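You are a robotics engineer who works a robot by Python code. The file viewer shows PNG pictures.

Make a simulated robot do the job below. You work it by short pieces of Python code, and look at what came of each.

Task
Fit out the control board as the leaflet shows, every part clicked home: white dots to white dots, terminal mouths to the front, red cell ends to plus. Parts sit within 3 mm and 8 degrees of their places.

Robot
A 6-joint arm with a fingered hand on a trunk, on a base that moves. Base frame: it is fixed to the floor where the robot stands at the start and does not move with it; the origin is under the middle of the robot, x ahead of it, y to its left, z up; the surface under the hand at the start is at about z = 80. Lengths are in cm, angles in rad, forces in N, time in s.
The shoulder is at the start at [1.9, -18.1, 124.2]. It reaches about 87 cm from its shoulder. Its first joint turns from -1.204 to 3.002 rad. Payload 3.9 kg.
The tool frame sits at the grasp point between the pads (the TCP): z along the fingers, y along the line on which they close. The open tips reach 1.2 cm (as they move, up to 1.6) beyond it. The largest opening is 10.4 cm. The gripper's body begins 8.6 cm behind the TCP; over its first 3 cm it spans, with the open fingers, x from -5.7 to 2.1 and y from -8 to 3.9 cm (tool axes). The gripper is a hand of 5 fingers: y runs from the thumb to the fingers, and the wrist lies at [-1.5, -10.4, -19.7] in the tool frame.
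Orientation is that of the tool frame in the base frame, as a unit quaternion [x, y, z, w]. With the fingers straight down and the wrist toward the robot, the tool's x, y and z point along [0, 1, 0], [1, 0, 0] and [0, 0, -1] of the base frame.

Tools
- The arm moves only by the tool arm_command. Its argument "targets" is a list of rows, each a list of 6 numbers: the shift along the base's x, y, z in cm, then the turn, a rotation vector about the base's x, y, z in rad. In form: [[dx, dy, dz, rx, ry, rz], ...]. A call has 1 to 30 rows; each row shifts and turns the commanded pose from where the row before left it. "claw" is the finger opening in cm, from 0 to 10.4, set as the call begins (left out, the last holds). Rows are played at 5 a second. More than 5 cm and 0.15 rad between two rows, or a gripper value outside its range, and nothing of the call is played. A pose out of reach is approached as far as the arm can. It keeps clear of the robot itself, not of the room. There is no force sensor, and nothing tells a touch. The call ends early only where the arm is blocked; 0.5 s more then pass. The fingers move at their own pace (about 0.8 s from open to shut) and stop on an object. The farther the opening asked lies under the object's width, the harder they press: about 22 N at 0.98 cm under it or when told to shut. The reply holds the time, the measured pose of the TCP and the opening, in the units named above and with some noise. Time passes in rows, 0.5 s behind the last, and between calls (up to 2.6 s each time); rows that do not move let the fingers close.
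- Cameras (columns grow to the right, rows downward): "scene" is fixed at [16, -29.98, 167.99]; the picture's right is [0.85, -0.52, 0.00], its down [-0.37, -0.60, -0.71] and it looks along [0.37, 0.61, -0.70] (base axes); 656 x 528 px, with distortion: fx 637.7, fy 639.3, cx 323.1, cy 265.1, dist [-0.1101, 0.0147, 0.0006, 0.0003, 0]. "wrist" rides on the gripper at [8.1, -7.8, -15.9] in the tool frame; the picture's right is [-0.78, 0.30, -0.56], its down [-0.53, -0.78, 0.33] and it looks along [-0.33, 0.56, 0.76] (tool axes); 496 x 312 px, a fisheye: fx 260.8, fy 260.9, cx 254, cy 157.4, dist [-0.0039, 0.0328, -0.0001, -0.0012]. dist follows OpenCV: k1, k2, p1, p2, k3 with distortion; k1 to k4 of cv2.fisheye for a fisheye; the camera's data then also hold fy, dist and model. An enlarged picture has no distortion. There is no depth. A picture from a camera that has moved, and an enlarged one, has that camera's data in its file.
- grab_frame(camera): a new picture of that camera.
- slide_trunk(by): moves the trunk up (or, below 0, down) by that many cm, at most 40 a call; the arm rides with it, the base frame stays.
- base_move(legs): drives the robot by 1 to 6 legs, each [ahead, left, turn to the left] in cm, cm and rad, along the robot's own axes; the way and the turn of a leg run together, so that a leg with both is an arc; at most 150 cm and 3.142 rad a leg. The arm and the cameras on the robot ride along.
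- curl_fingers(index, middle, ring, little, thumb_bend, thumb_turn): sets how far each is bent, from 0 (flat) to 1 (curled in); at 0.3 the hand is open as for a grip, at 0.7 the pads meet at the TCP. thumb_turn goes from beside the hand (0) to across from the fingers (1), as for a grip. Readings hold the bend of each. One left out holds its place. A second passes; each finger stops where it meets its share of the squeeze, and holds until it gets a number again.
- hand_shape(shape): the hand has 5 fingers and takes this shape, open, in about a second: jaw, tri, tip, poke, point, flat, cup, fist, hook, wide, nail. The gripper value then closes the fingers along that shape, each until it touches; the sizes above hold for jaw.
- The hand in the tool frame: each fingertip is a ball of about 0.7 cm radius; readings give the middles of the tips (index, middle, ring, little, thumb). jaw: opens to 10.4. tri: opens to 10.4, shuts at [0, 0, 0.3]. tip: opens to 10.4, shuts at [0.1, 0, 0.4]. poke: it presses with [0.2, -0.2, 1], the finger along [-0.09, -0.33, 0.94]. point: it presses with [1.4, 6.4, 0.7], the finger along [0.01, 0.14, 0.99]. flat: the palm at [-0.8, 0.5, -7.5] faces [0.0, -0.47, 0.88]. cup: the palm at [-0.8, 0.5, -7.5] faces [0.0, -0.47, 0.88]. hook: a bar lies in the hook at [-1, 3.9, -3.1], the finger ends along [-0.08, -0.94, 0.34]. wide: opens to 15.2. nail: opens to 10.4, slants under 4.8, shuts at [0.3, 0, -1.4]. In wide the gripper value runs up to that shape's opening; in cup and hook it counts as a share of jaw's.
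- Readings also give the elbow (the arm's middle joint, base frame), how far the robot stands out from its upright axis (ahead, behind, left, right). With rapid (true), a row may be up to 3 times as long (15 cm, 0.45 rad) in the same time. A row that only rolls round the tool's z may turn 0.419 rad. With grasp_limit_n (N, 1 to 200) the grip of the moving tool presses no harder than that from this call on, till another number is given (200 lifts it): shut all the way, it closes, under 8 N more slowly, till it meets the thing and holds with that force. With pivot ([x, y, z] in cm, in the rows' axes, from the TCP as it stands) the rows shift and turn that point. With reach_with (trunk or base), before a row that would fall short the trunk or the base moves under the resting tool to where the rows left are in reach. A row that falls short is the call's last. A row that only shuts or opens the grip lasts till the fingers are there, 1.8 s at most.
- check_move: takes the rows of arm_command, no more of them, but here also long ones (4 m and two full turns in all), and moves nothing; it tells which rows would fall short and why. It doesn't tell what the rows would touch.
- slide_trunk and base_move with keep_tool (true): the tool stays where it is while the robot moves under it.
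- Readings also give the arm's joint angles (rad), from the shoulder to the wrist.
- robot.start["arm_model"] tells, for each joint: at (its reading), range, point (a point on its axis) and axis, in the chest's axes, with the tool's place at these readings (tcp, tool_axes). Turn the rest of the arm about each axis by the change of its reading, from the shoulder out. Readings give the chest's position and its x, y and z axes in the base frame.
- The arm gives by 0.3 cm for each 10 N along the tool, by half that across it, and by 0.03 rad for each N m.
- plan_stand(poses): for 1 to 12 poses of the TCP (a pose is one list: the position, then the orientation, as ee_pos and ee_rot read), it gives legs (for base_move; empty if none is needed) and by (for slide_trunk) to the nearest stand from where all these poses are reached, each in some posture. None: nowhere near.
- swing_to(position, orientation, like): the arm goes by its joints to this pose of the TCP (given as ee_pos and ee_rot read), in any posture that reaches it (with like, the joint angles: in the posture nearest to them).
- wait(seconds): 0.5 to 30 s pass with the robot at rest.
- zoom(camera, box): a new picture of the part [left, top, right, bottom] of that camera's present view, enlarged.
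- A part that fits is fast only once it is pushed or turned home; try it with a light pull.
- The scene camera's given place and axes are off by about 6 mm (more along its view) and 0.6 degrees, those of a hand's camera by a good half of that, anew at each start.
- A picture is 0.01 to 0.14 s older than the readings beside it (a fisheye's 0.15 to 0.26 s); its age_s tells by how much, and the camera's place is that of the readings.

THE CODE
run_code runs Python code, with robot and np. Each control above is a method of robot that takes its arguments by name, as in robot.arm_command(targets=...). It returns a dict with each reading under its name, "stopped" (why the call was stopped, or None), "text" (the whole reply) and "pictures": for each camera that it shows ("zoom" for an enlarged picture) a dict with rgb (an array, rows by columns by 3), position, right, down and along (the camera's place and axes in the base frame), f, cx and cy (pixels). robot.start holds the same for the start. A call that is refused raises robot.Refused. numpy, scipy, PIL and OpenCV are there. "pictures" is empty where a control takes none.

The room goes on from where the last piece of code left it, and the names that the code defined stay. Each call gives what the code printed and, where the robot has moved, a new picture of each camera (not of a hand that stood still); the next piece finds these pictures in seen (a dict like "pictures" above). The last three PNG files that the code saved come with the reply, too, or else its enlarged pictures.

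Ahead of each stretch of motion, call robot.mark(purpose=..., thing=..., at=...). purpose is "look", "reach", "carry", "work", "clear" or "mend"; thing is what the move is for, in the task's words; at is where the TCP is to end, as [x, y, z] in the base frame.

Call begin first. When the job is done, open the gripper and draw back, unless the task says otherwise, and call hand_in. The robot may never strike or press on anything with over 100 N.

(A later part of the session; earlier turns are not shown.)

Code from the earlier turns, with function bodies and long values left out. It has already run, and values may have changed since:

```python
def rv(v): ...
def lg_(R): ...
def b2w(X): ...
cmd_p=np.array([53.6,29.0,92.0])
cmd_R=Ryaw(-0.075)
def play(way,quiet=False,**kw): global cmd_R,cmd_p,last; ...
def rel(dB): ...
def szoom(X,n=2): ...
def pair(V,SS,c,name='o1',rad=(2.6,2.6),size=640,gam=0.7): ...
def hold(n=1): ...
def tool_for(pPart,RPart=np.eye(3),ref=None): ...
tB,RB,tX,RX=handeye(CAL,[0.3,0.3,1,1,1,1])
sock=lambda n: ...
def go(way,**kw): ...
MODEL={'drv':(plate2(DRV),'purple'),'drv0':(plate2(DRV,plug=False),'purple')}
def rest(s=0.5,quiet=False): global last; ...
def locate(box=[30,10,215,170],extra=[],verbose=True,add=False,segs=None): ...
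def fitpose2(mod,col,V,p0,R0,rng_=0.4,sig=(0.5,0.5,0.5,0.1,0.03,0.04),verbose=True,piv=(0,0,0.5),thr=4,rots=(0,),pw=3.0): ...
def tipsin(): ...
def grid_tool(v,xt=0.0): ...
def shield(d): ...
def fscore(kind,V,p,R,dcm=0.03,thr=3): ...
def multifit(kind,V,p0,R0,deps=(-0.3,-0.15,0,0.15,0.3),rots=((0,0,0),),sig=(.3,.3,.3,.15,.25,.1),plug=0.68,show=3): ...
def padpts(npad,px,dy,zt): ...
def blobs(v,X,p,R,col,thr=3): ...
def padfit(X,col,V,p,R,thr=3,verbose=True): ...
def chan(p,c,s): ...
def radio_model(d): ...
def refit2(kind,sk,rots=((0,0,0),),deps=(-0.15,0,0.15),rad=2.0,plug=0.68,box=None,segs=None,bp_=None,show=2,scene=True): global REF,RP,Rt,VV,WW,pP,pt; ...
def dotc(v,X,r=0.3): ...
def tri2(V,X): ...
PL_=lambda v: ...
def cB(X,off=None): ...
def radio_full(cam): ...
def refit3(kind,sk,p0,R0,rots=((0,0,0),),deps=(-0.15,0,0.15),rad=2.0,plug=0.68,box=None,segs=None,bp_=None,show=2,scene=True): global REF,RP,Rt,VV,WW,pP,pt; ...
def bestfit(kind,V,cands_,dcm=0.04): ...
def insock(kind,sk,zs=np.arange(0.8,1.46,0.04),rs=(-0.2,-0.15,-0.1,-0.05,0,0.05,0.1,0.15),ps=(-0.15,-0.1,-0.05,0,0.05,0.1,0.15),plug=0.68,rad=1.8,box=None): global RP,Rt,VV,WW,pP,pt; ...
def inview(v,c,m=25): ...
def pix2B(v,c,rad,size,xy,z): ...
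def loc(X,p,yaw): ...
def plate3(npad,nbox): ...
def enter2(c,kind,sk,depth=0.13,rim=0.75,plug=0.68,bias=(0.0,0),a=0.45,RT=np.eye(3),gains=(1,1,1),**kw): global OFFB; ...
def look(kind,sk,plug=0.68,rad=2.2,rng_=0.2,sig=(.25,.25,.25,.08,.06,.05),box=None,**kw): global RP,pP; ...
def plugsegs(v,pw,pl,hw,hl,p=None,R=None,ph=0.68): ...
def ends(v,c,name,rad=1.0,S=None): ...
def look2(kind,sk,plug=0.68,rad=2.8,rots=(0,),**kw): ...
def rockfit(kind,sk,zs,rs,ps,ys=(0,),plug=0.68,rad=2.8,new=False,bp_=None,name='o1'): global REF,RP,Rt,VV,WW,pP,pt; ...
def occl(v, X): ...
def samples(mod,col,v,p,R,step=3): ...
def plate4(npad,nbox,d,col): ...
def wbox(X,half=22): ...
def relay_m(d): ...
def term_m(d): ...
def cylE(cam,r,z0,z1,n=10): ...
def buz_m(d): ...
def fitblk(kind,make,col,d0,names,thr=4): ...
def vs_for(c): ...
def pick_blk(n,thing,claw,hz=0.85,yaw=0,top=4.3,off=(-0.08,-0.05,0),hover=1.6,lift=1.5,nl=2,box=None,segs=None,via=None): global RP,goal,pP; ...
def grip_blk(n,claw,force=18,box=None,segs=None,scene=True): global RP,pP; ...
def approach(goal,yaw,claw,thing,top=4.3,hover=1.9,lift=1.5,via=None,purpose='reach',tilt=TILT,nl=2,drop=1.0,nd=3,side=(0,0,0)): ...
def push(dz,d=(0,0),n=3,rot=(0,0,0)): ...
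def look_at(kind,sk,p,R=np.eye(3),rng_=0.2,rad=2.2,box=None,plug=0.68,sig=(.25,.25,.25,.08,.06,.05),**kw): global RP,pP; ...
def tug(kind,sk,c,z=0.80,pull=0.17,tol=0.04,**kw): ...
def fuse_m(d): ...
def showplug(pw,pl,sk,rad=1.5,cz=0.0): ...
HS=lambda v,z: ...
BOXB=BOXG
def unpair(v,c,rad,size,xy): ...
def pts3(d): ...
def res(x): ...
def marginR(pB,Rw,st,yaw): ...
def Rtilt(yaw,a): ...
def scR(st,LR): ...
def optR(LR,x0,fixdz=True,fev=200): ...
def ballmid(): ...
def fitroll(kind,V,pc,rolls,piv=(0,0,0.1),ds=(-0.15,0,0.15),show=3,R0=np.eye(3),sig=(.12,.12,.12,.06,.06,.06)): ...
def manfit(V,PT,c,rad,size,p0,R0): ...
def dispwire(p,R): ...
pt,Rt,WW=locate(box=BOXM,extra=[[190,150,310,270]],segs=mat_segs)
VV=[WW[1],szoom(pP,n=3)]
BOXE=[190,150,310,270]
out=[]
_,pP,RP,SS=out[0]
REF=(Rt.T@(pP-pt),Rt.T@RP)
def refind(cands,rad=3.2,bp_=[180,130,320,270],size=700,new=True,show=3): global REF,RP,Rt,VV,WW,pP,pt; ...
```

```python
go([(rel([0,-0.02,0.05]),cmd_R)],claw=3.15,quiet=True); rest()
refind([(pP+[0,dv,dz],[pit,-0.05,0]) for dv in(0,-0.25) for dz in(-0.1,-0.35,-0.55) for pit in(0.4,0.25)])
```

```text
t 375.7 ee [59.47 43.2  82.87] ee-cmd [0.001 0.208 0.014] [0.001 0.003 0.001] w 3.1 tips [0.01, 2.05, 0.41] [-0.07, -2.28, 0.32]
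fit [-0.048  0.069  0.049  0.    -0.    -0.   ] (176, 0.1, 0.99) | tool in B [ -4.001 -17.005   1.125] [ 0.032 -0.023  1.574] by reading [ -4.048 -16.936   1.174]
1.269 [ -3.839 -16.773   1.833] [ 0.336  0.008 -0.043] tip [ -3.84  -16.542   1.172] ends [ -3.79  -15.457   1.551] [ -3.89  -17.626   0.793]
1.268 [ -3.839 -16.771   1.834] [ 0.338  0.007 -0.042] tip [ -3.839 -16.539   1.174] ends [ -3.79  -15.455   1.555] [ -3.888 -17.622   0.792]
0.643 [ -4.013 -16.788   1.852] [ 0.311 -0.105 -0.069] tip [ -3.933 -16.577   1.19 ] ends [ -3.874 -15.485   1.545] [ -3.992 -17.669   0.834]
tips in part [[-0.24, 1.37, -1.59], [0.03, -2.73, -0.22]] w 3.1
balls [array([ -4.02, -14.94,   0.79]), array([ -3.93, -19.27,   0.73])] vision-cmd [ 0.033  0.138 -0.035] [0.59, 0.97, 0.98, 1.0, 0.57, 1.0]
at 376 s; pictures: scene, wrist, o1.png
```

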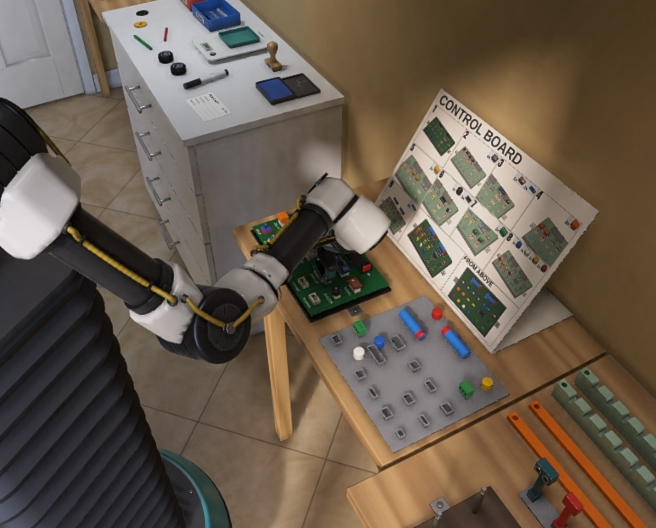

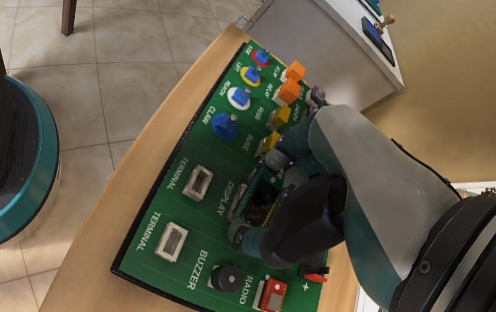

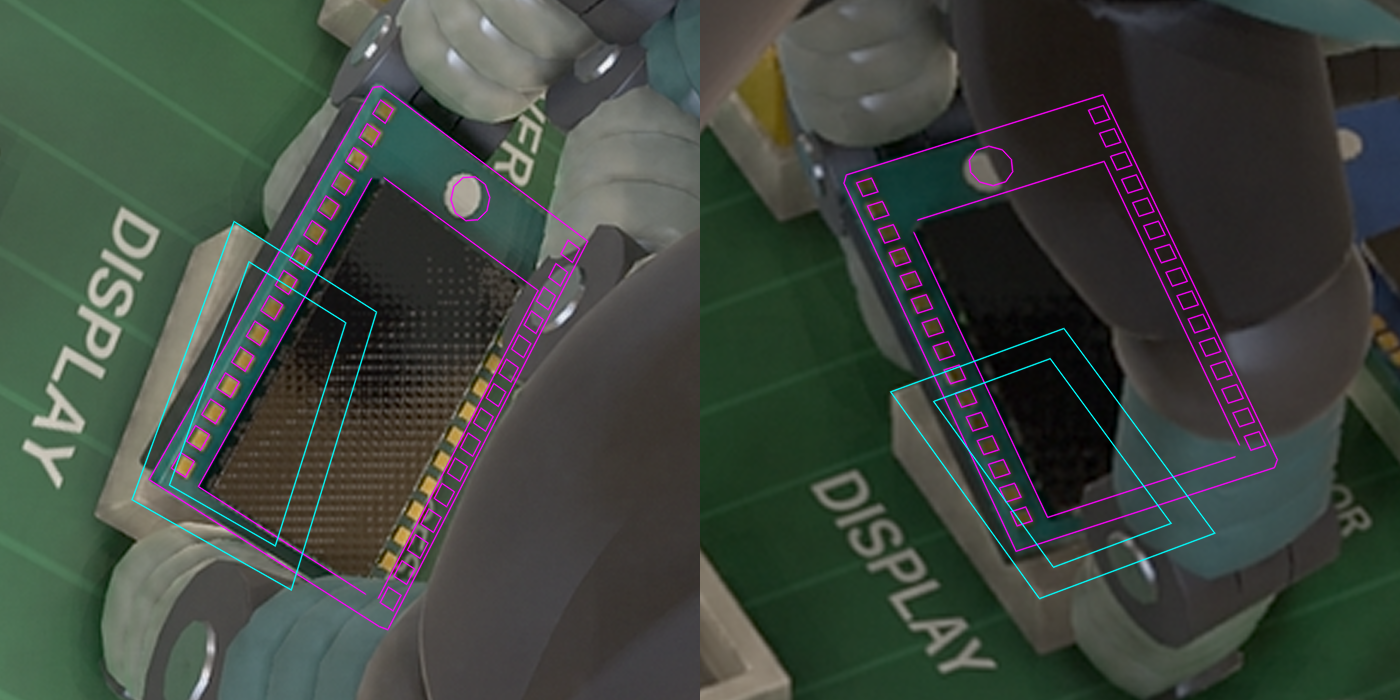

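```python
refind([(pP+[du,0,dz],[0.34,ro,0]) for du in(0,-0.12) for dz in(-0.05,-0.2) for ro in(0.1,0.18,0.26)],new=False)
for x in(-.525,.525):
    for y in(-1.15,1.15): print(x,y,(pP+RP@[x,y,-.7]).round(2))
```

```text
1.306 [ -3.937 -16.697   1.722] [ 0.365  0.14  -0.004] tip [ -4.032 -16.448   1.075] ends [ -3.999 -15.374   1.484] [ -4.066 -17.522   0.666]
1.305 [ -3.937 -16.698   1.723] [ 0.365  0.139 -0.004] tip [ -4.031 -16.449   1.076] ends [ -3.998 -15.375   1.485] [ -4.065 -17.523   0.667]
1.304 [ -3.924 -16.683   1.703] [ 0.364  0.137 -0.005] tip [ -4.017 -16.434   1.056] ends [ -3.983 -15.36    1.464] [ -4.051 -17.509   0.648]
tips in part [[0.08, 1.31, -1.5], [0.09, -2.76, -0.0]] w 3.1
balls [array([ -4.02, -14.94,   0.79]), array([ -3.93, -19.27,   0.73])] vision-cmd [ 0.033  0.138 -0.035] [0.59, 0.97, 0.98, 1.0, 0.57, 1.0]
-0.525 -1.15 [ -4.59 -17.53   0.74]
-0.525 1.15 [ -4.52 -15.38   1.56]
0.525 -1.15 [ -3.55 -17.51   0.59]
0.525 1.15 [ -3.48 -15.36   1.41]
at 376 s; pictures: o1.png
```

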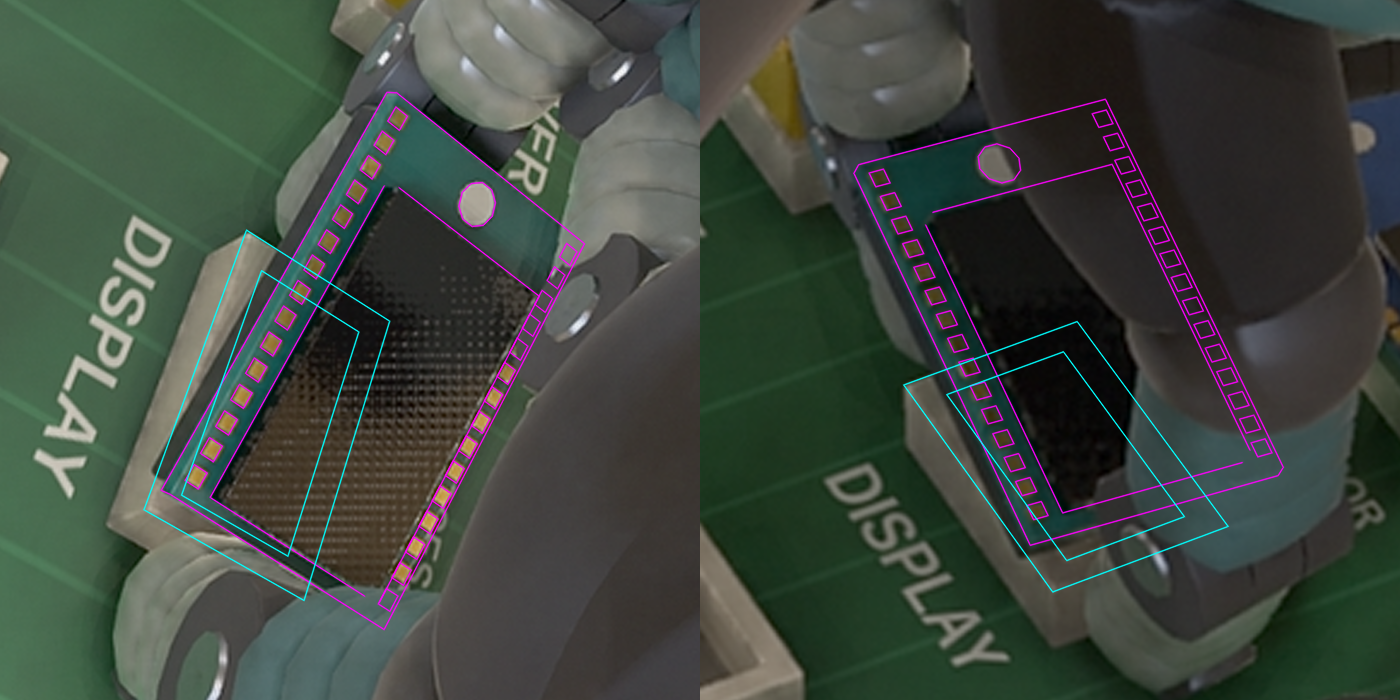

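```python
go([(rel([-0.03,0,0.03]),cmd_R)],claw=3.5,quiet=True); rest()
refind([(pP+[du,0,dz],[pit,ro,0]) for du,ro in((0,0.14),(-0.1,0),(0.12,0.28)) for dz,pit in((-0.05,0.33),(-0.2,0.22),(-0.3,0.1),(-0.35,0.33))])
def corners():
    print([(pP+RP@[x,y,-.7]).round(2).tolist() for x in(-.525,.525) for y in(-1.15,1.15)])
corners()
```

```text
t 377.0 ee [59.48 43.22 82.89] ee-cmd [0.041 0.226 0.004] [0.001 0.003 0.001] w 3.47 tips [0.0, 2.32, 0.41] [0.05, -2.66, 0.32]
fit [-0.05   0.071  0.051  0.    -0.    -0.   ] (176, 0.11, 0.99) | tool in B [ -3.99  -16.986   1.144] [ 0.032 -0.023  1.574] by reading [ -4.04  -16.915   1.194]
1.42 [ -3.925 -16.676   1.362] [ 0.316 -0.028 -0.014] tip [ -3.904 -16.458   0.697] ends [ -3.893 -15.365   1.055] [ -3.915 -17.551   0.339]
1.42 [ -3.925 -16.676   1.362] [ 0.316 -0.028 -0.014] tip [ -3.904 -16.458   0.697] ends [ -3.893 -15.365   1.055] [ -3.915 -17.551   0.339]
1.419 [ -3.925 -16.676   1.362] [ 0.316 -0.028 -0.014] tip [ -3.904 -16.458   0.697] ends [ -3.893 -15.365   1.055] [ -3.915 -17.551   0.339]
tips in part [[-0.13, 1.75, -1.15], [-0.07, -3.01, 0.32]] w 3.47
balls [array([ -4.  , -14.65,   0.82]), array([ -4.03, -19.63,   0.73])] vision-cmd [ 0.073  0.158 -0.047] [0.57, 0.97, 0.98, 1.0, 0.56, 1.0]
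[[-4.44, -17.54, 0.33], [-4.42, -15.36, 1.04], [-3.39, -17.56, 0.35], [-3.37, -15.38, 1.07]]
at 378 s; pictures: scene, wrist, o1.png
```

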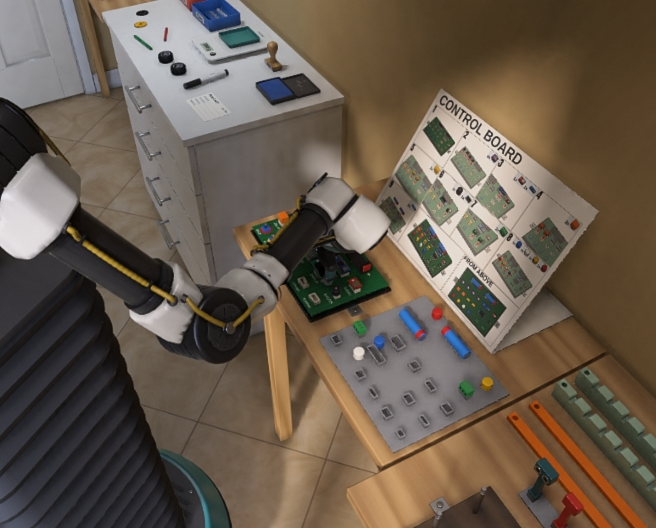

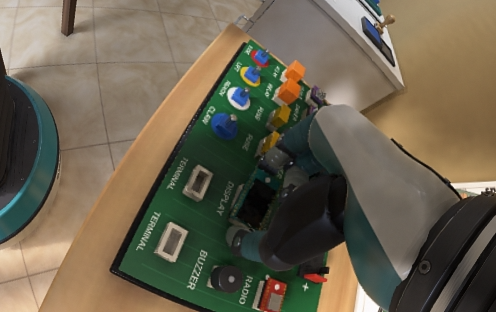

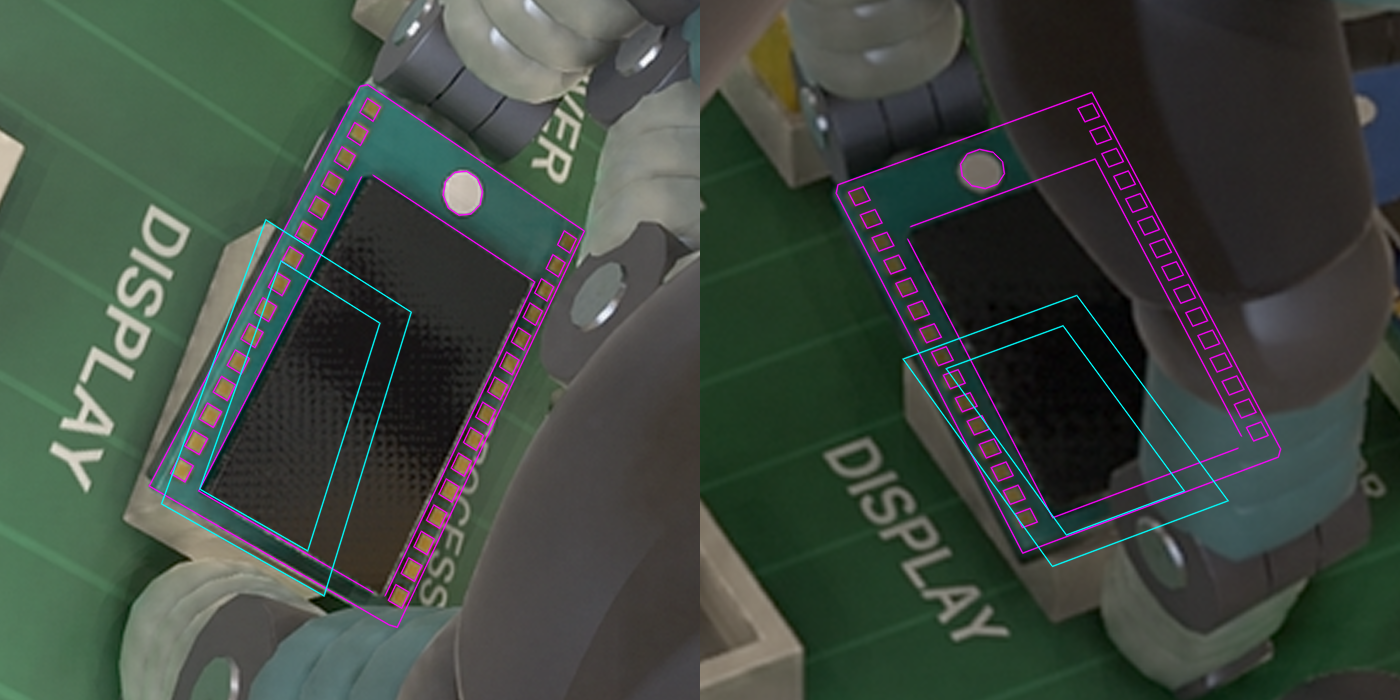

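```python
go([(rel([0,0.12,0.03]),cmd_R),(rel([0,0.25,0.12]),cmd_R)],claw=4.1,quiet=True); rest()
refind([(pP+[du,dv,dz],[pit,ro,0]) for du,ro in((0,0),) for dv in(0,-0.25) for dz,pit in((0,0.31),(-0.08,0.27),(-0.1,0.35))]); corners()
S=np.array([e[0] for e in MODEL['disp'][0](np.array([-5,-5,10.]))]); print(S[np.linalg.norm(S[:,1]-S[:,0],axis=1)>1].round(2).tolist())
```

```text
t 380.7 ee [59.38 43.49 82.92] ee-cmd [-0.078  0.247 -0.086] [0.001 0.003 0.001] w 4.09 tips [-0.05, 2.66, 0.36] [0.06, -2.87, 0.3]
fit [-0.123  0.095  0.021  0.    -0.    -0.   ] (181, 0.1, 1.0) | tool in B [ -4.037 -16.748   1.203] [ 0.032 -0.023  1.573] by reading [ -4.16  -16.654   1.224]
1.457 [ -3.941 -16.852   1.234] [ 0.234 -0.017 -0.011] tip [ -3.928 -16.69    0.554] ends [ -3.918 -15.571   0.82 ] [ -3.938 -17.809   0.287]
1.456 [ -3.941 -16.852   1.235] [ 0.234 -0.018 -0.011] tip [ -3.928 -16.69    0.554] ends [ -3.918 -15.572   0.82 ] [ -3.938 -17.809   0.287]
1.455 [ -3.94  -16.852   1.235] [ 0.233 -0.018 -0.011] tip [ -3.927 -16.691   0.554] ends [ -3.916 -15.572   0.82 ] [ -3.937 -17.809   0.288]
tips in part [[-0.1, 2.63, -0.93], [-0.12, -2.78, 0.22]] w 4.09
balls [array([ -4.  , -14.08,   0.94]), array([ -4.09, -19.61,   0.8 ])] vision-cmd [ 0.026  0.145 -0.107] [0.54, 0.93, 0.95, 0.96, 0.55, 1.0]
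[[-4.46, -17.8, 0.28], [-4.44, -15.56, 0.81], [-3.41, -17.82, 0.3], [-3.39, -15.58, 0.83]]
[[[-1.29, -1.99, 0.5], [-1.29, 1.99, 0.5]], [[1.29, -1.99, 0.5], [-1.29, -1.99, 0.5]], [[-1.29, 1.99, 0.66], [1.29, 1.99, 0.66]], [[1.29, 1.99, 0.66], [1.29, -1.99, 0.66]], [[-0.94, -1.84, 0.66], [-0.94, 1.25, 0.66]], [[0.94, -1.84, 0.66], [-0.94, -1.84, 0.66]], [[-0.94, 1.25, 0.89], [0.94, 1.25, 0.89]], [[0.94, 1.25, 0.89], [0.94, -1.84, 0.89]]]
at 381 s; pictures: scene, wrist, o1.png
```

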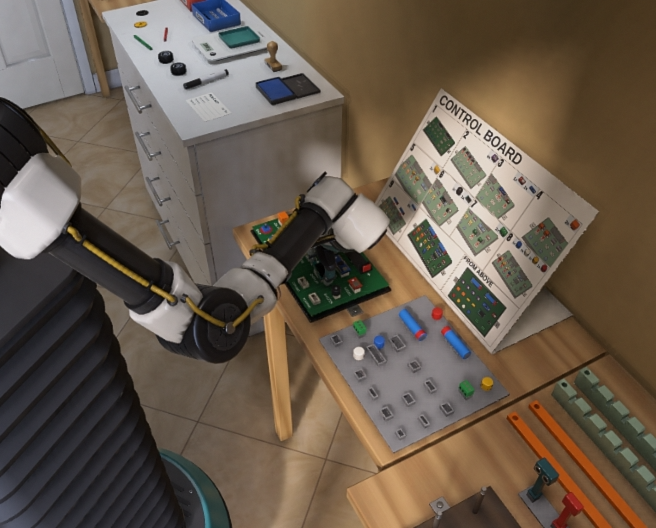

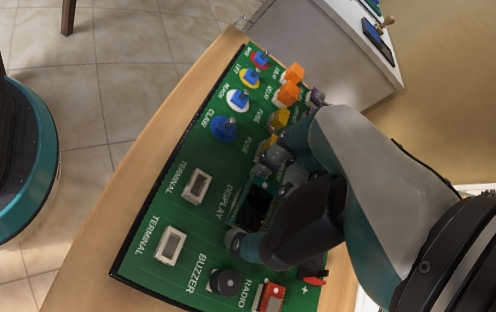

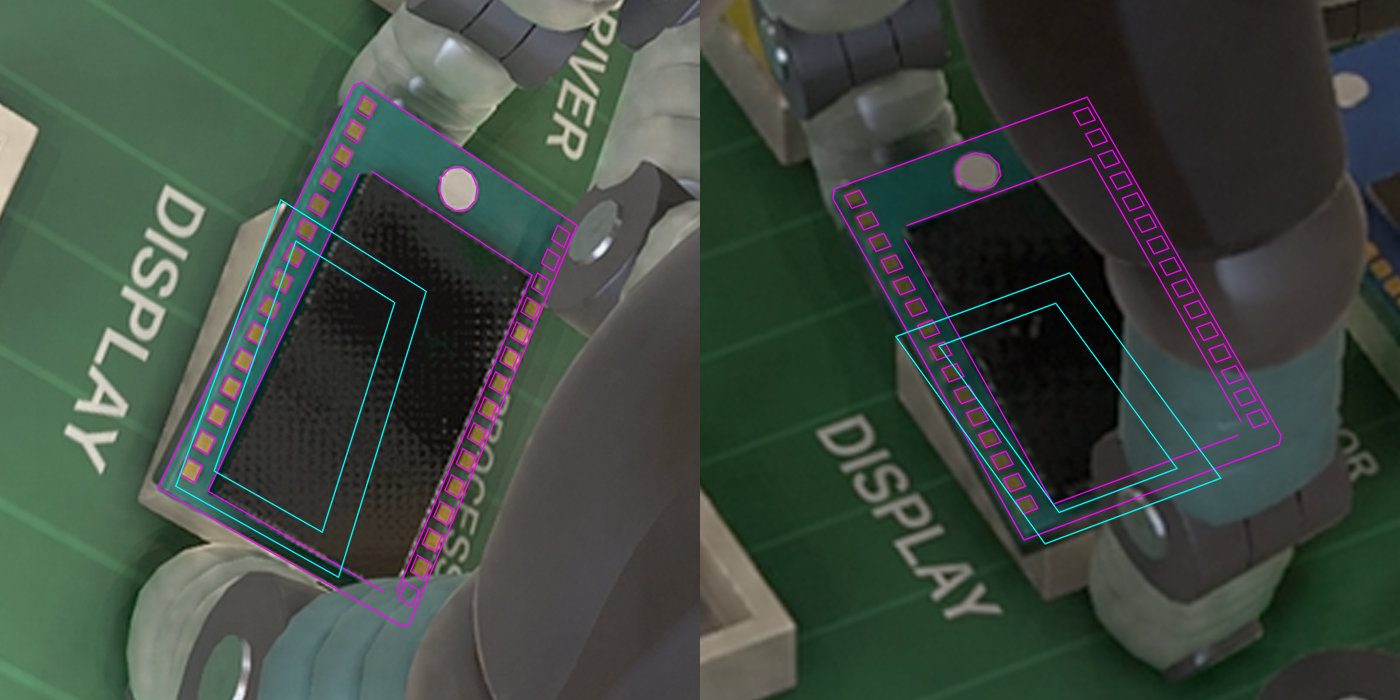

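```python
bt=np.array([0,-0.13,0.345])
Rt1=rv(np.array([0.224,0,0]))@Rt; R1=rv(RB@np.array([0.224,0,0]))@cmd_R
tgt=pP+RP@[0,0,0.91]; b0=pt+Rt@bt; d=tgt-b0; print(b0,tgt,d)
bw0=cmd_p+cmd_R@bt; w=lg_(R1@cmd_R.T); way=[]
for s,sv_ in((0.2,0.0),(0.55,0.2),(0.85,0.65),(1,1)):
    R=rv(w*s)@cmd_R; way.append((bw0+RB@np.array([d[0]*s,d[1]*sv_,d[2]*s])-R@bt,R))
robot.mark(purpose='mend',thing='display',at=way[-1][0].round(1).tolist())
go(way,quiet=True); rest()
refind([(pP,lg_(RP))],show=1)
```

```text
[ -4.039 -16.866   0.854] [ -3.958 -17.063   2.12 ] [ 0.081 -0.197  1.266]
t 382.5 ee [59.42 43.05 84.09] ee-cmd [-0.098  0.09  -0.2  ] [ 0.002  0.002 -0.006] w 4.14 tips [-0.05, 2.66, 0.36] [0.02, -2.75, 0.28]
fit [-0.161 -0.093 -0.091  0.    -0.     0.001] (190, 0.09, 0.95) | tool in B [ -3.926 -16.996   2.485] [ 0.207 -0.201  1.556] by reading [ -4.087 -17.089   2.394]
0.907 [ -3.95  -16.676   1.262] [ 0.242 -0.018  0.004] tip [ -3.938 -16.508   0.582] ends [ -3.945 -15.392   0.858] [ -3.931 -17.625   0.306]
tips in part [[0.12, 2.65, 0.95], [-0.01, -2.76, 0.93]] w 4.14
balls [array([ -3.86, -14.33,   2.82]), array([ -3.96, -19.58,   1.51])] vision-cmd [ 0.056  0.175 -0.109] [0.54, 0.93, 0.95, 0.96, 0.53, 1.0]
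at 382 s; pictures: scene, wrist, o1.png
```

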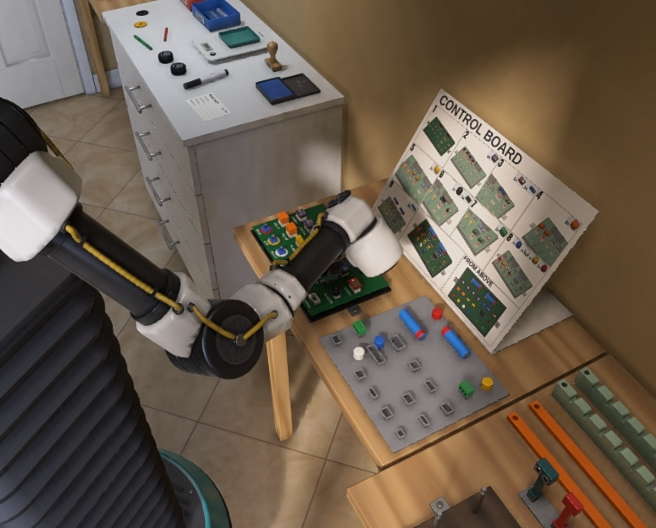

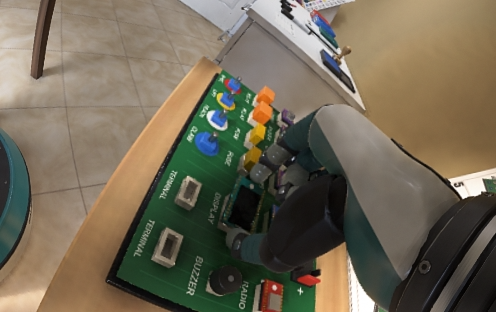

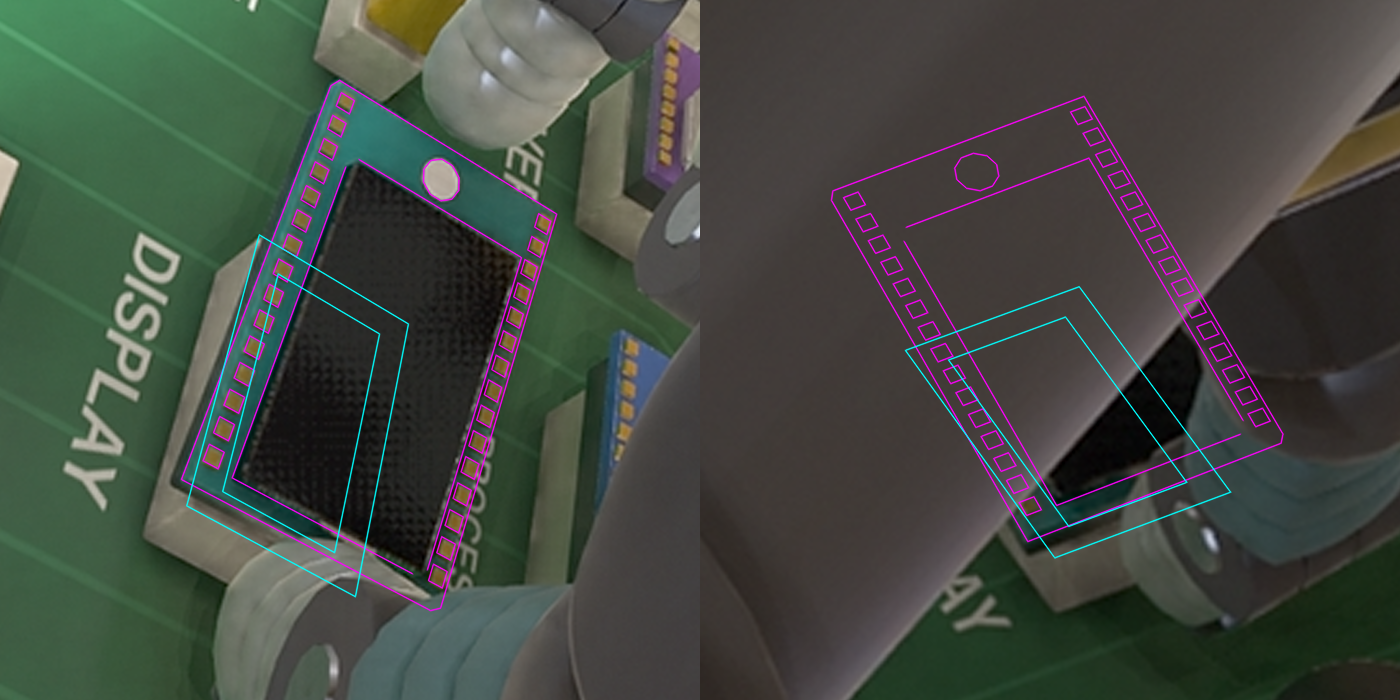

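```python
play(hold(1),claw=0,grasp_limit_n=3,quiet=True); rest()
refind([(pP+[0,dv,0],lg_(RP)) for dv in(0,-0.15)],show=2); corners()
```

```text
t 384.1 ee [59.6  43.02 84.3 ] ee-cmd [0.082 0.06  0.01 ] [ 0.002  0.002 -0.006] w 3.29 tips [-0.02, 2.21, 0.37] [0.06, -2.45, 0.29]
fit [-0.004 -0.086  0.042  0.    -0.     0.001] (193, 0.09, 0.95) | tool in B [ -3.902 -17.02    2.562] [ 0.207 -0.201  1.556] by reading [ -3.905 -17.105   2.604]
0.915 [ -3.956 -16.748   1.235] [ 0.25  -0.018 -0.004] tip [ -3.943 -16.575   0.557] ends [ -3.94  -15.46    0.842] [ -3.946 -17.689   0.272]
0.915 [ -3.956 -16.748   1.236] [ 0.25  -0.018 -0.004] tip [ -3.943 -16.575   0.557] ends [ -3.941 -15.461   0.842] [ -3.946 -17.689   0.273]
tips in part [[0.1, 2.28, 1.0], [0.0, -2.38, 1.04]] w 3.29
balls [array([ -3.87, -14.79,   2.77]), array([ -3.98, -19.31,   1.65])] vision-cmd [ 0.081  0.151 -0.031] [0.58, 0.96, 0.98, 0.99, 0.57, 1.0]
[[-4.47, -17.69, 0.26], [-4.47, -15.46, 0.83], [-3.42, -17.69, 0.28], [-3.42, -15.46, 0.85]]
at 384 s; pictures: scene, wrist, o1.png
```

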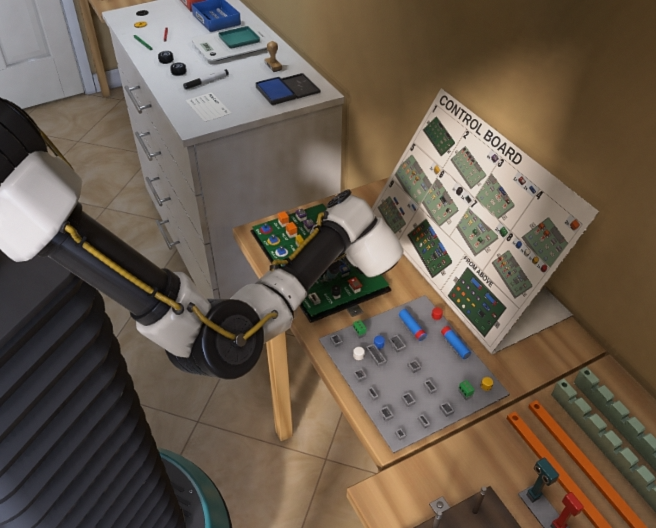

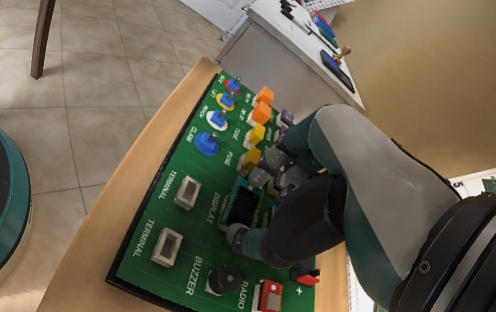

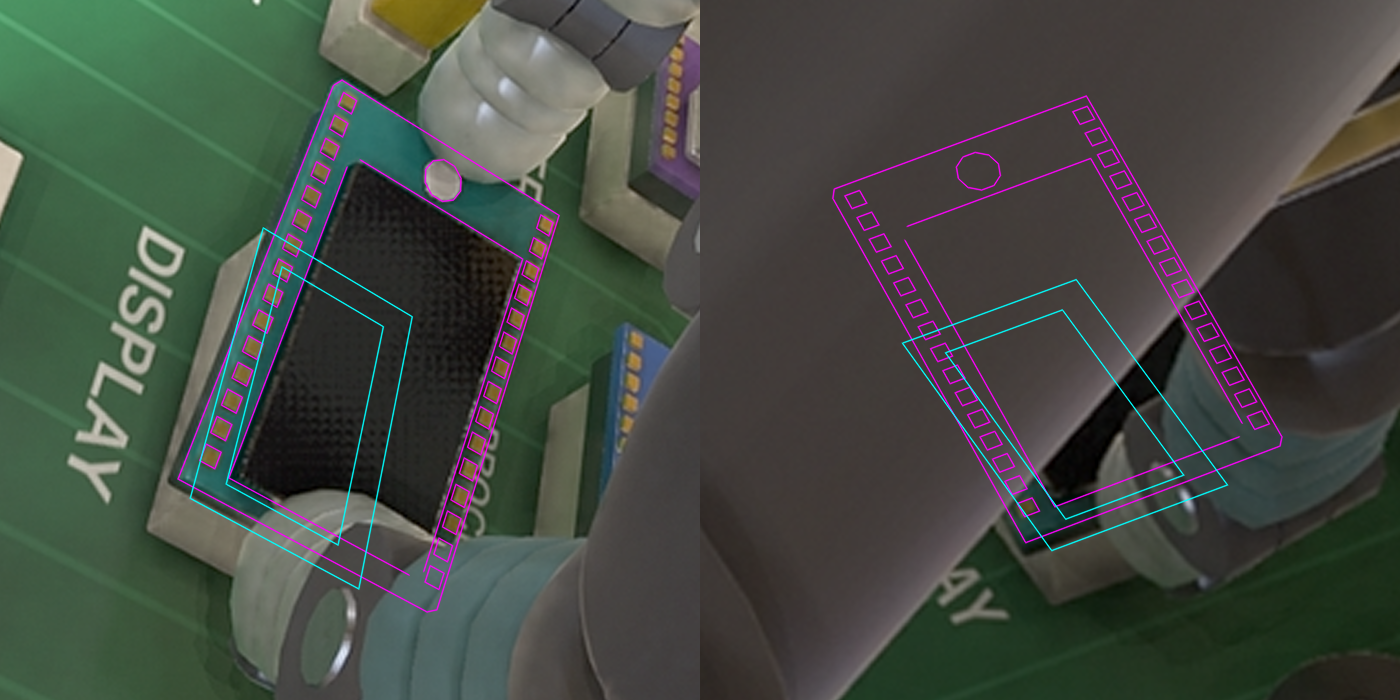

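```python
d=RP@np.array([-0.04,-0.02,-0.2])
go([(cmd_p,cmd_R),(rel(d*0.6),cmd_R),(rel(d),cmd_R)],claw=4.1,quiet=True); rest()
refind([(pP,lg_(RP))],show=1)
T=[RP.T@(pt+Rt@np.array(last['fingertips'][i])-pP) for i in(0,4)]
```

```text
t 386.4 ee [59.53 43.05 84.18] ee-cmd [0.046 0.057 0.09 ] [ 0.002  0.002 -0.006] w 3.88 tips [-0.04, 2.82, 0.36] [0.03, -2.79, 0.29]
fit [-0.082 -0.055  0.106  0.    -0.     0.001] (187, 0.1, 0.97) | tool in B [ -3.896 -17.026   2.378] [ 0.207 -0.201  1.556] by reading [ -3.977 -17.081   2.484]
0.877 [ -3.951 -16.806   1.244] [ 0.238 -0.018 -0.004] tip [ -3.938 -16.641   0.563] ends [ -3.937 -15.524   0.835] [ -3.94  -17.759   0.292]
tips in part [[0.12, 2.88, 0.85], [0.03, -2.73, 0.8]] w 3.88
balls [array([ -3.84, -14.21,   2.76]), array([ -3.94, -19.65,   1.38])] vision-cmd [ 0.123  0.115 -0.016] [0.54, 0.93, 0.95, 0.96, 0.55, 1.0]
at 386 s; pictures: scene, wrist, o1.png
```

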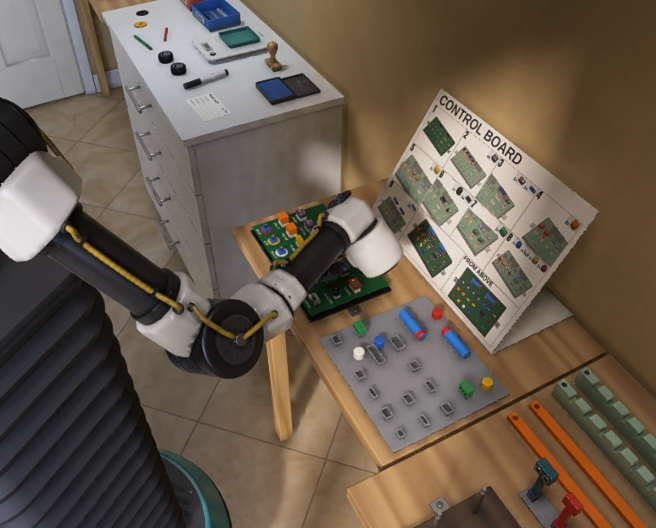

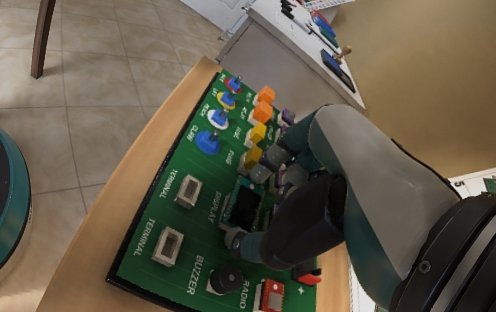

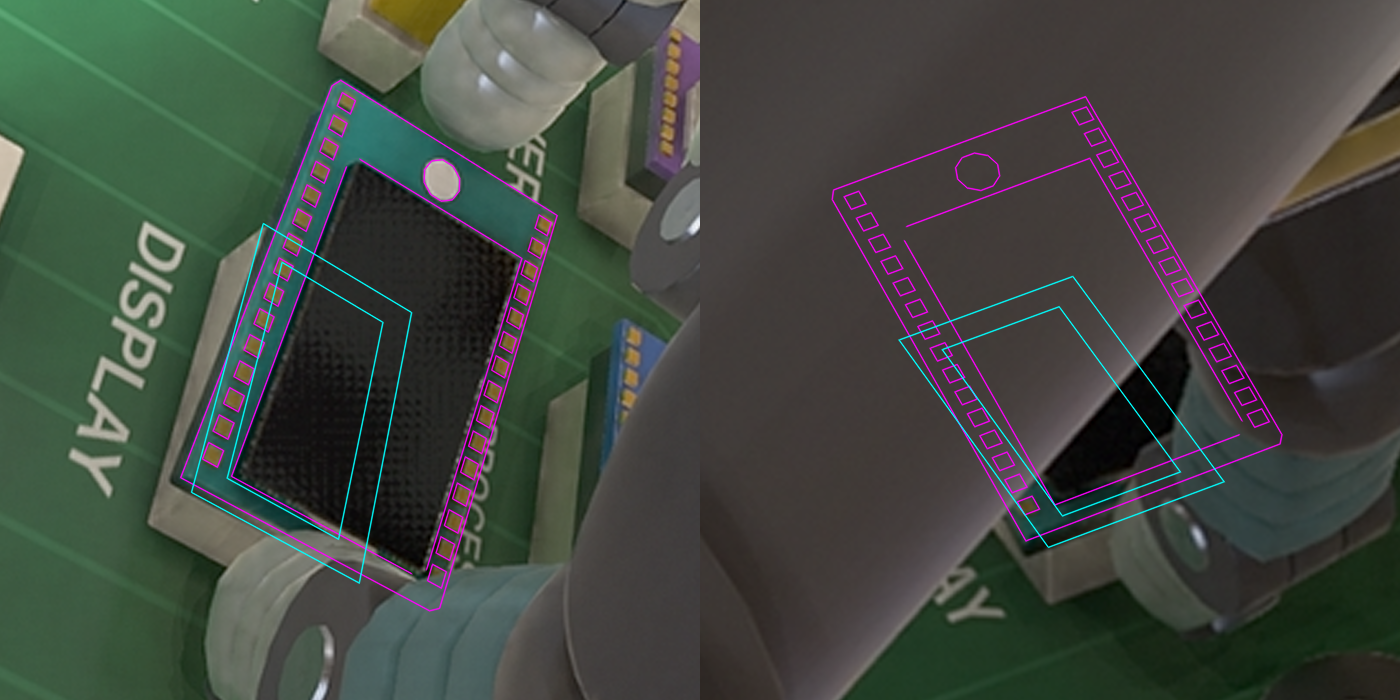

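```python
go([(rel([-0.06,0,-0.05]),cmd_R),(rel([-0.06,0,-0.05]),cmd_R)],quiet=True)
play(hold(1),claw=0,grasp_limit_n=3,quiet=True); rest()
refind([(pP+[0,dv,0],lg_(RP)) for dv in(0,0.1)],show=2); corners()
```

```text
t 388.4 ee [59.43 43.17 84.08] ee-cmd [0.006 0.172 0.04 ] [ 0.002  0.002 -0.006] w 3.26 tips [-0.02, 2.41, 0.39] [0.02, -2.62, 0.36]
fit [-0.108  0.029  0.015  0.    -0.     0.001] (186, 0.08, 0.97) | tool in B [ -3.978 -16.998   2.369] [ 0.207 -0.201  1.556] by reading [ -4.086 -16.969   2.384]
0.904 [ -3.938 -16.724   1.216] [ 0.245 -0.016 -0.01 ] tip [ -3.926 -16.554   0.537] ends [ -3.917 -15.438   0.816] [ -3.935 -17.67    0.258]
0.904 [ -3.939 -16.725   1.217] [ 0.245 -0.016 -0.01 ] tip [ -3.927 -16.556   0.538] ends [ -3.918 -15.44    0.817] [ -3.936 -17.671   0.26 ]
tips in part [[-0.01, 2.43, 0.83], [-0.04, -2.6, 0.79]] w 3.26
balls [array([ -3.95, -14.57,   2.61]), array([ -4.01, -19.44,   1.35])] vision-cmd [0.1   0.143 0.025] [0.56, 0.97, 0.98, 0.99, 0.57, 1.0]
[[-4.46, -17.66, 0.25], [-4.44, -15.43, 0.81], [-3.41, -17.68, 0.27], [-3.39, -15.44, 0.82]]
at 388 s; pictures: scene, wrist, o1.png
```

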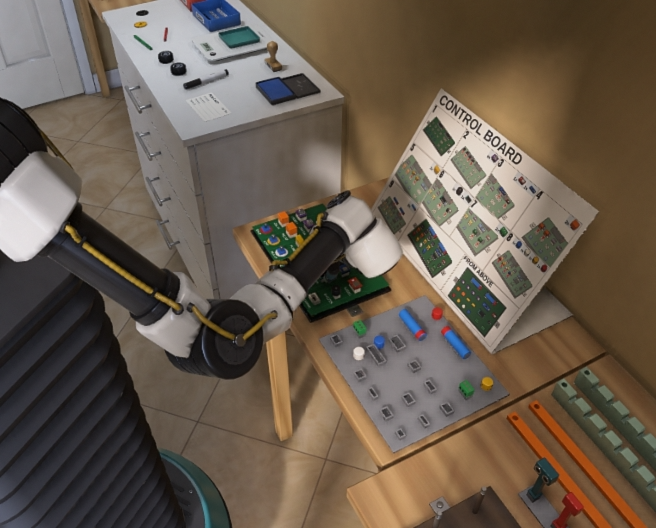

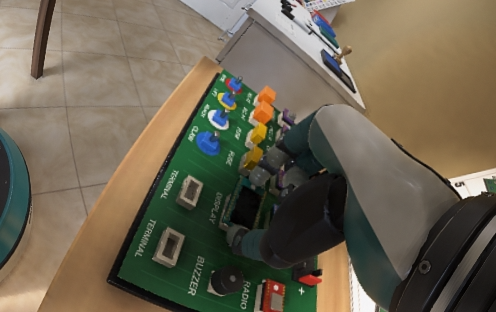

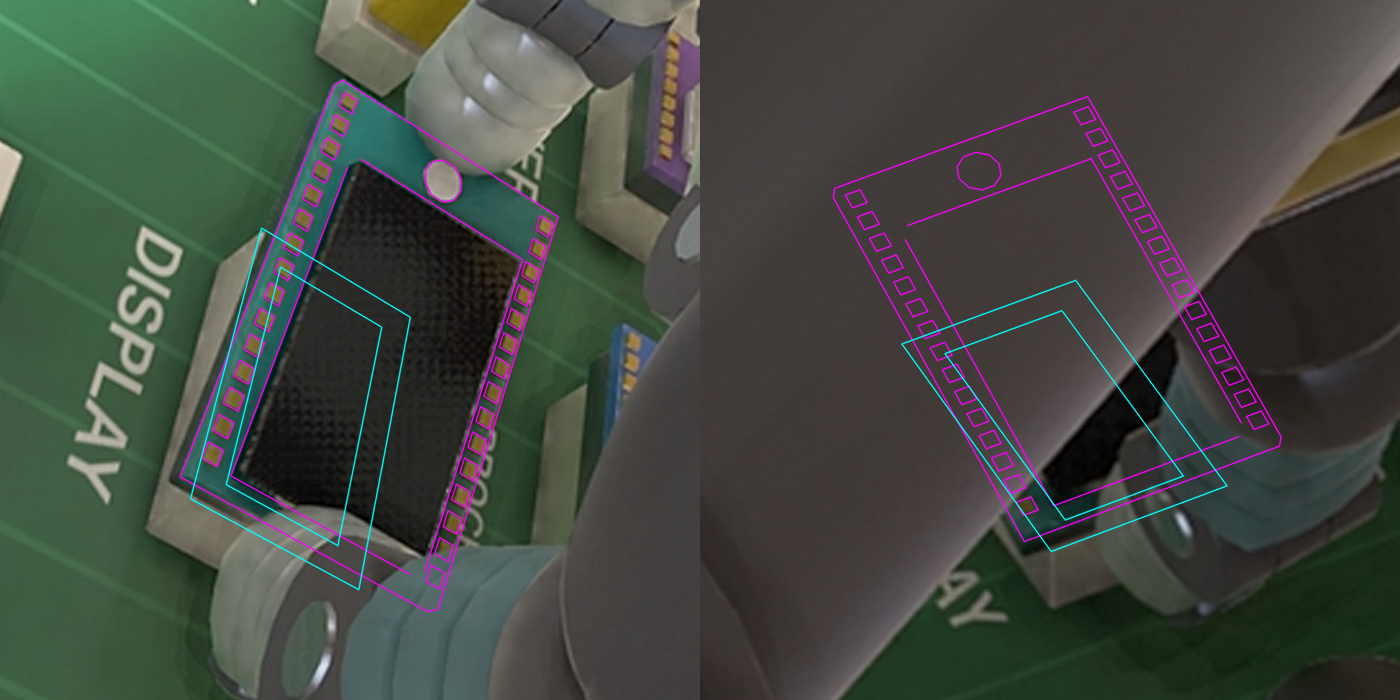

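```python
OFFB=np.array([0.05,0.13,-0.08])
def partway(L,plug=0.7):
    way=[]
    for tip,w_ in L:
        R=rv(np.array(w_,float)); p=np.array(tip,float)+R@[0,0,plug]; ptg,Rtg=tool_for(p,R)
        way.append((cB(ptg),RB@(Rtg@Rt.T)@RB.T@cmd_R))
    return way
way=partway([((-3.96,-16.56,0.62),(0.2,-0.012,-0.008)),((-3.99,-16.57,0.76),(0.11,-0.006,-0.004)),((-4.0,-16.7,0.88),(0.03,0,0)),((-4.0,-17.0,0.92),(0,0,0)),((-4.0,-17.1,0.9),(0,0,0))])
go(way,quiet=True); rest()
look('disp','disp',plug=0.7,rad=3.0,bp_=BOXE,rng_=0.3)
```

```text
t 390.2 ee [59.26 43.08 84.63] ee-cmd [-0.168  0.159  0.068] [ 0.003  0.001 -0.003] w 2.89 tips [0.03, 2.09, 0.45] [-0.04, -2.17, 0.27]
fit [-0.162  0.104  0.072  0.    -0.001  0.001] (180, 0.14, 0.95) | tool in B [ -4.087 -17.176   2.862] [0.03  0.003 1.577] by reading [ -4.249 -17.071   2.934]
part [ -4.004 -17.01    1.476] rot [-0.057 -0.037 -0.037] | seen [0.83, 0.82] med 0.41
in tool [-0.114  0.142  1.387] [-0.104  0.012 -1.613]
tips in part [[-0.17, 1.87, 1.09], [0.09, -2.39, 0.94]] w 2.89
tip [ -3.978 -17.05    0.778] vision-cmd [-0.018  0.041 -0.003]
at 390 s; pictures: scene, wrist, o1.png
```

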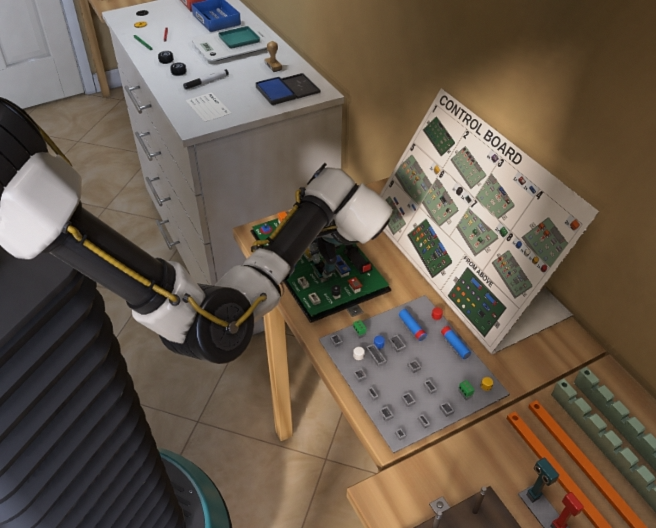

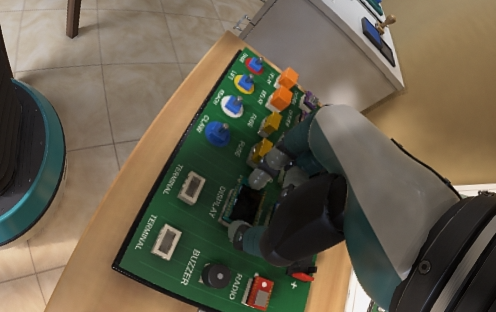

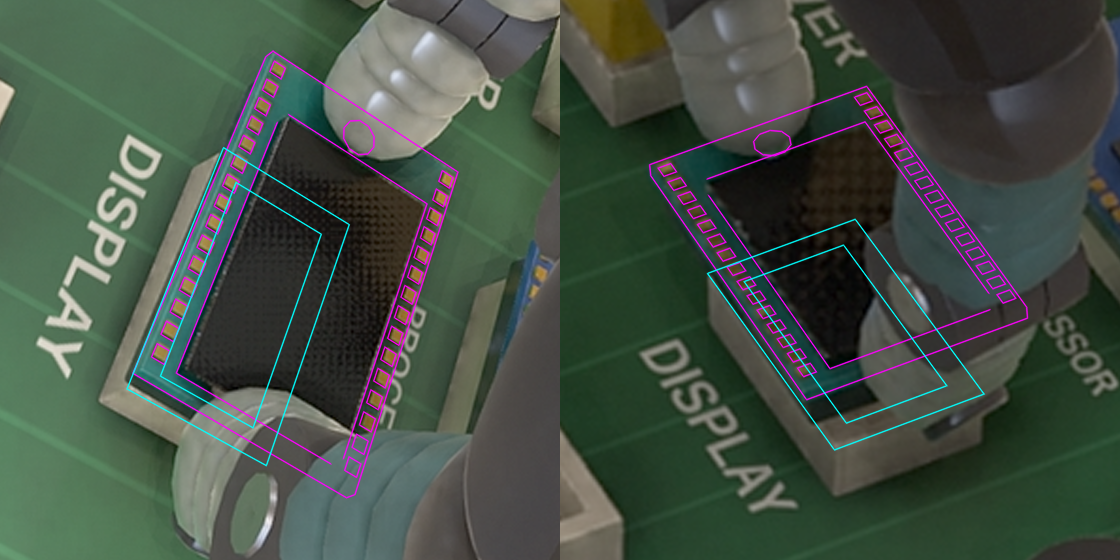

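```python
OFFB=np.array([0.02,0.10,-0.07])
robot.mark(purpose='work',thing='display',at=b2w(pt-[0,0,0.68]).round(1).tolist())
way=partway([((-3.99,-17.08,0.74),(-0.03,-0.03,-0.025)),((-4.0,-17.11,0.63),(-0.005,-0.025,-0.012)),((-4.0,-17.11,0.48),(0.0,-0.025,-0.01))])
print([ (RB.T@(p-cmd_p)).round(2) for p,_ in way])
go(way,claw=0,grasp_limit_n=3.5,quiet=True); rest()
look_at('disp','disp',[-4,-17.1,1.38],np.eye(3),box=BOXB,plug=0.7,rad=3.0,bp_=BOXE,rng_=0.2); print(last['fingertips'],last['bend'])
```

```text
[array([-0.03, -0.15,  0.03]), array([-0.03, -0.23, -0.09]), array([-0.03, -0.24, -0.24])]
t 391.7 ee [59.32 42.68 84.47] ee-cmd [-0.06  -0.005  0.149] [ 0.006 -0.007 -0.001] w 2.57 tips [0.03, 2.09, 0.45] [-0.04, -2.17, 0.27]
fit [-0.08  -0.108 -0.006  0.    -0.001 -0.001] (169, 0.11, 0.99) | tool in B [ -4.079 -17.357   2.78 ] [ 0.08  -0.04   1.607] by reading [ -4.159 -17.466   2.774]
part [ -3.991 -17.061   1.38 ] rot [-0.012 -0.017 -0.026] | seen [0.79, 0.82] med 0.37
in tool [-0.132  0.184  1.416] [-0.104  0.035 -1.632]
tips in part [[-0.23, 1.8, 1.14], [0.1, -2.45, 0.93]] w 2.57
tip [ -3.979 -17.069   0.68 ] vision-cmd [0.02  0.099 0.155]
[[0.03, 2.09, 0.45], [-0.81, -0.38, -5.39], [-2.49, -0.63, -6.07], [-3.76, -0.66, -6.76], [-0.04, -2.17, 0.27]] [0.58, 0.97, 0.99, 1.0, 0.6, 1.0]
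at 392 s; pictures: scene, wrist, o1.png
```

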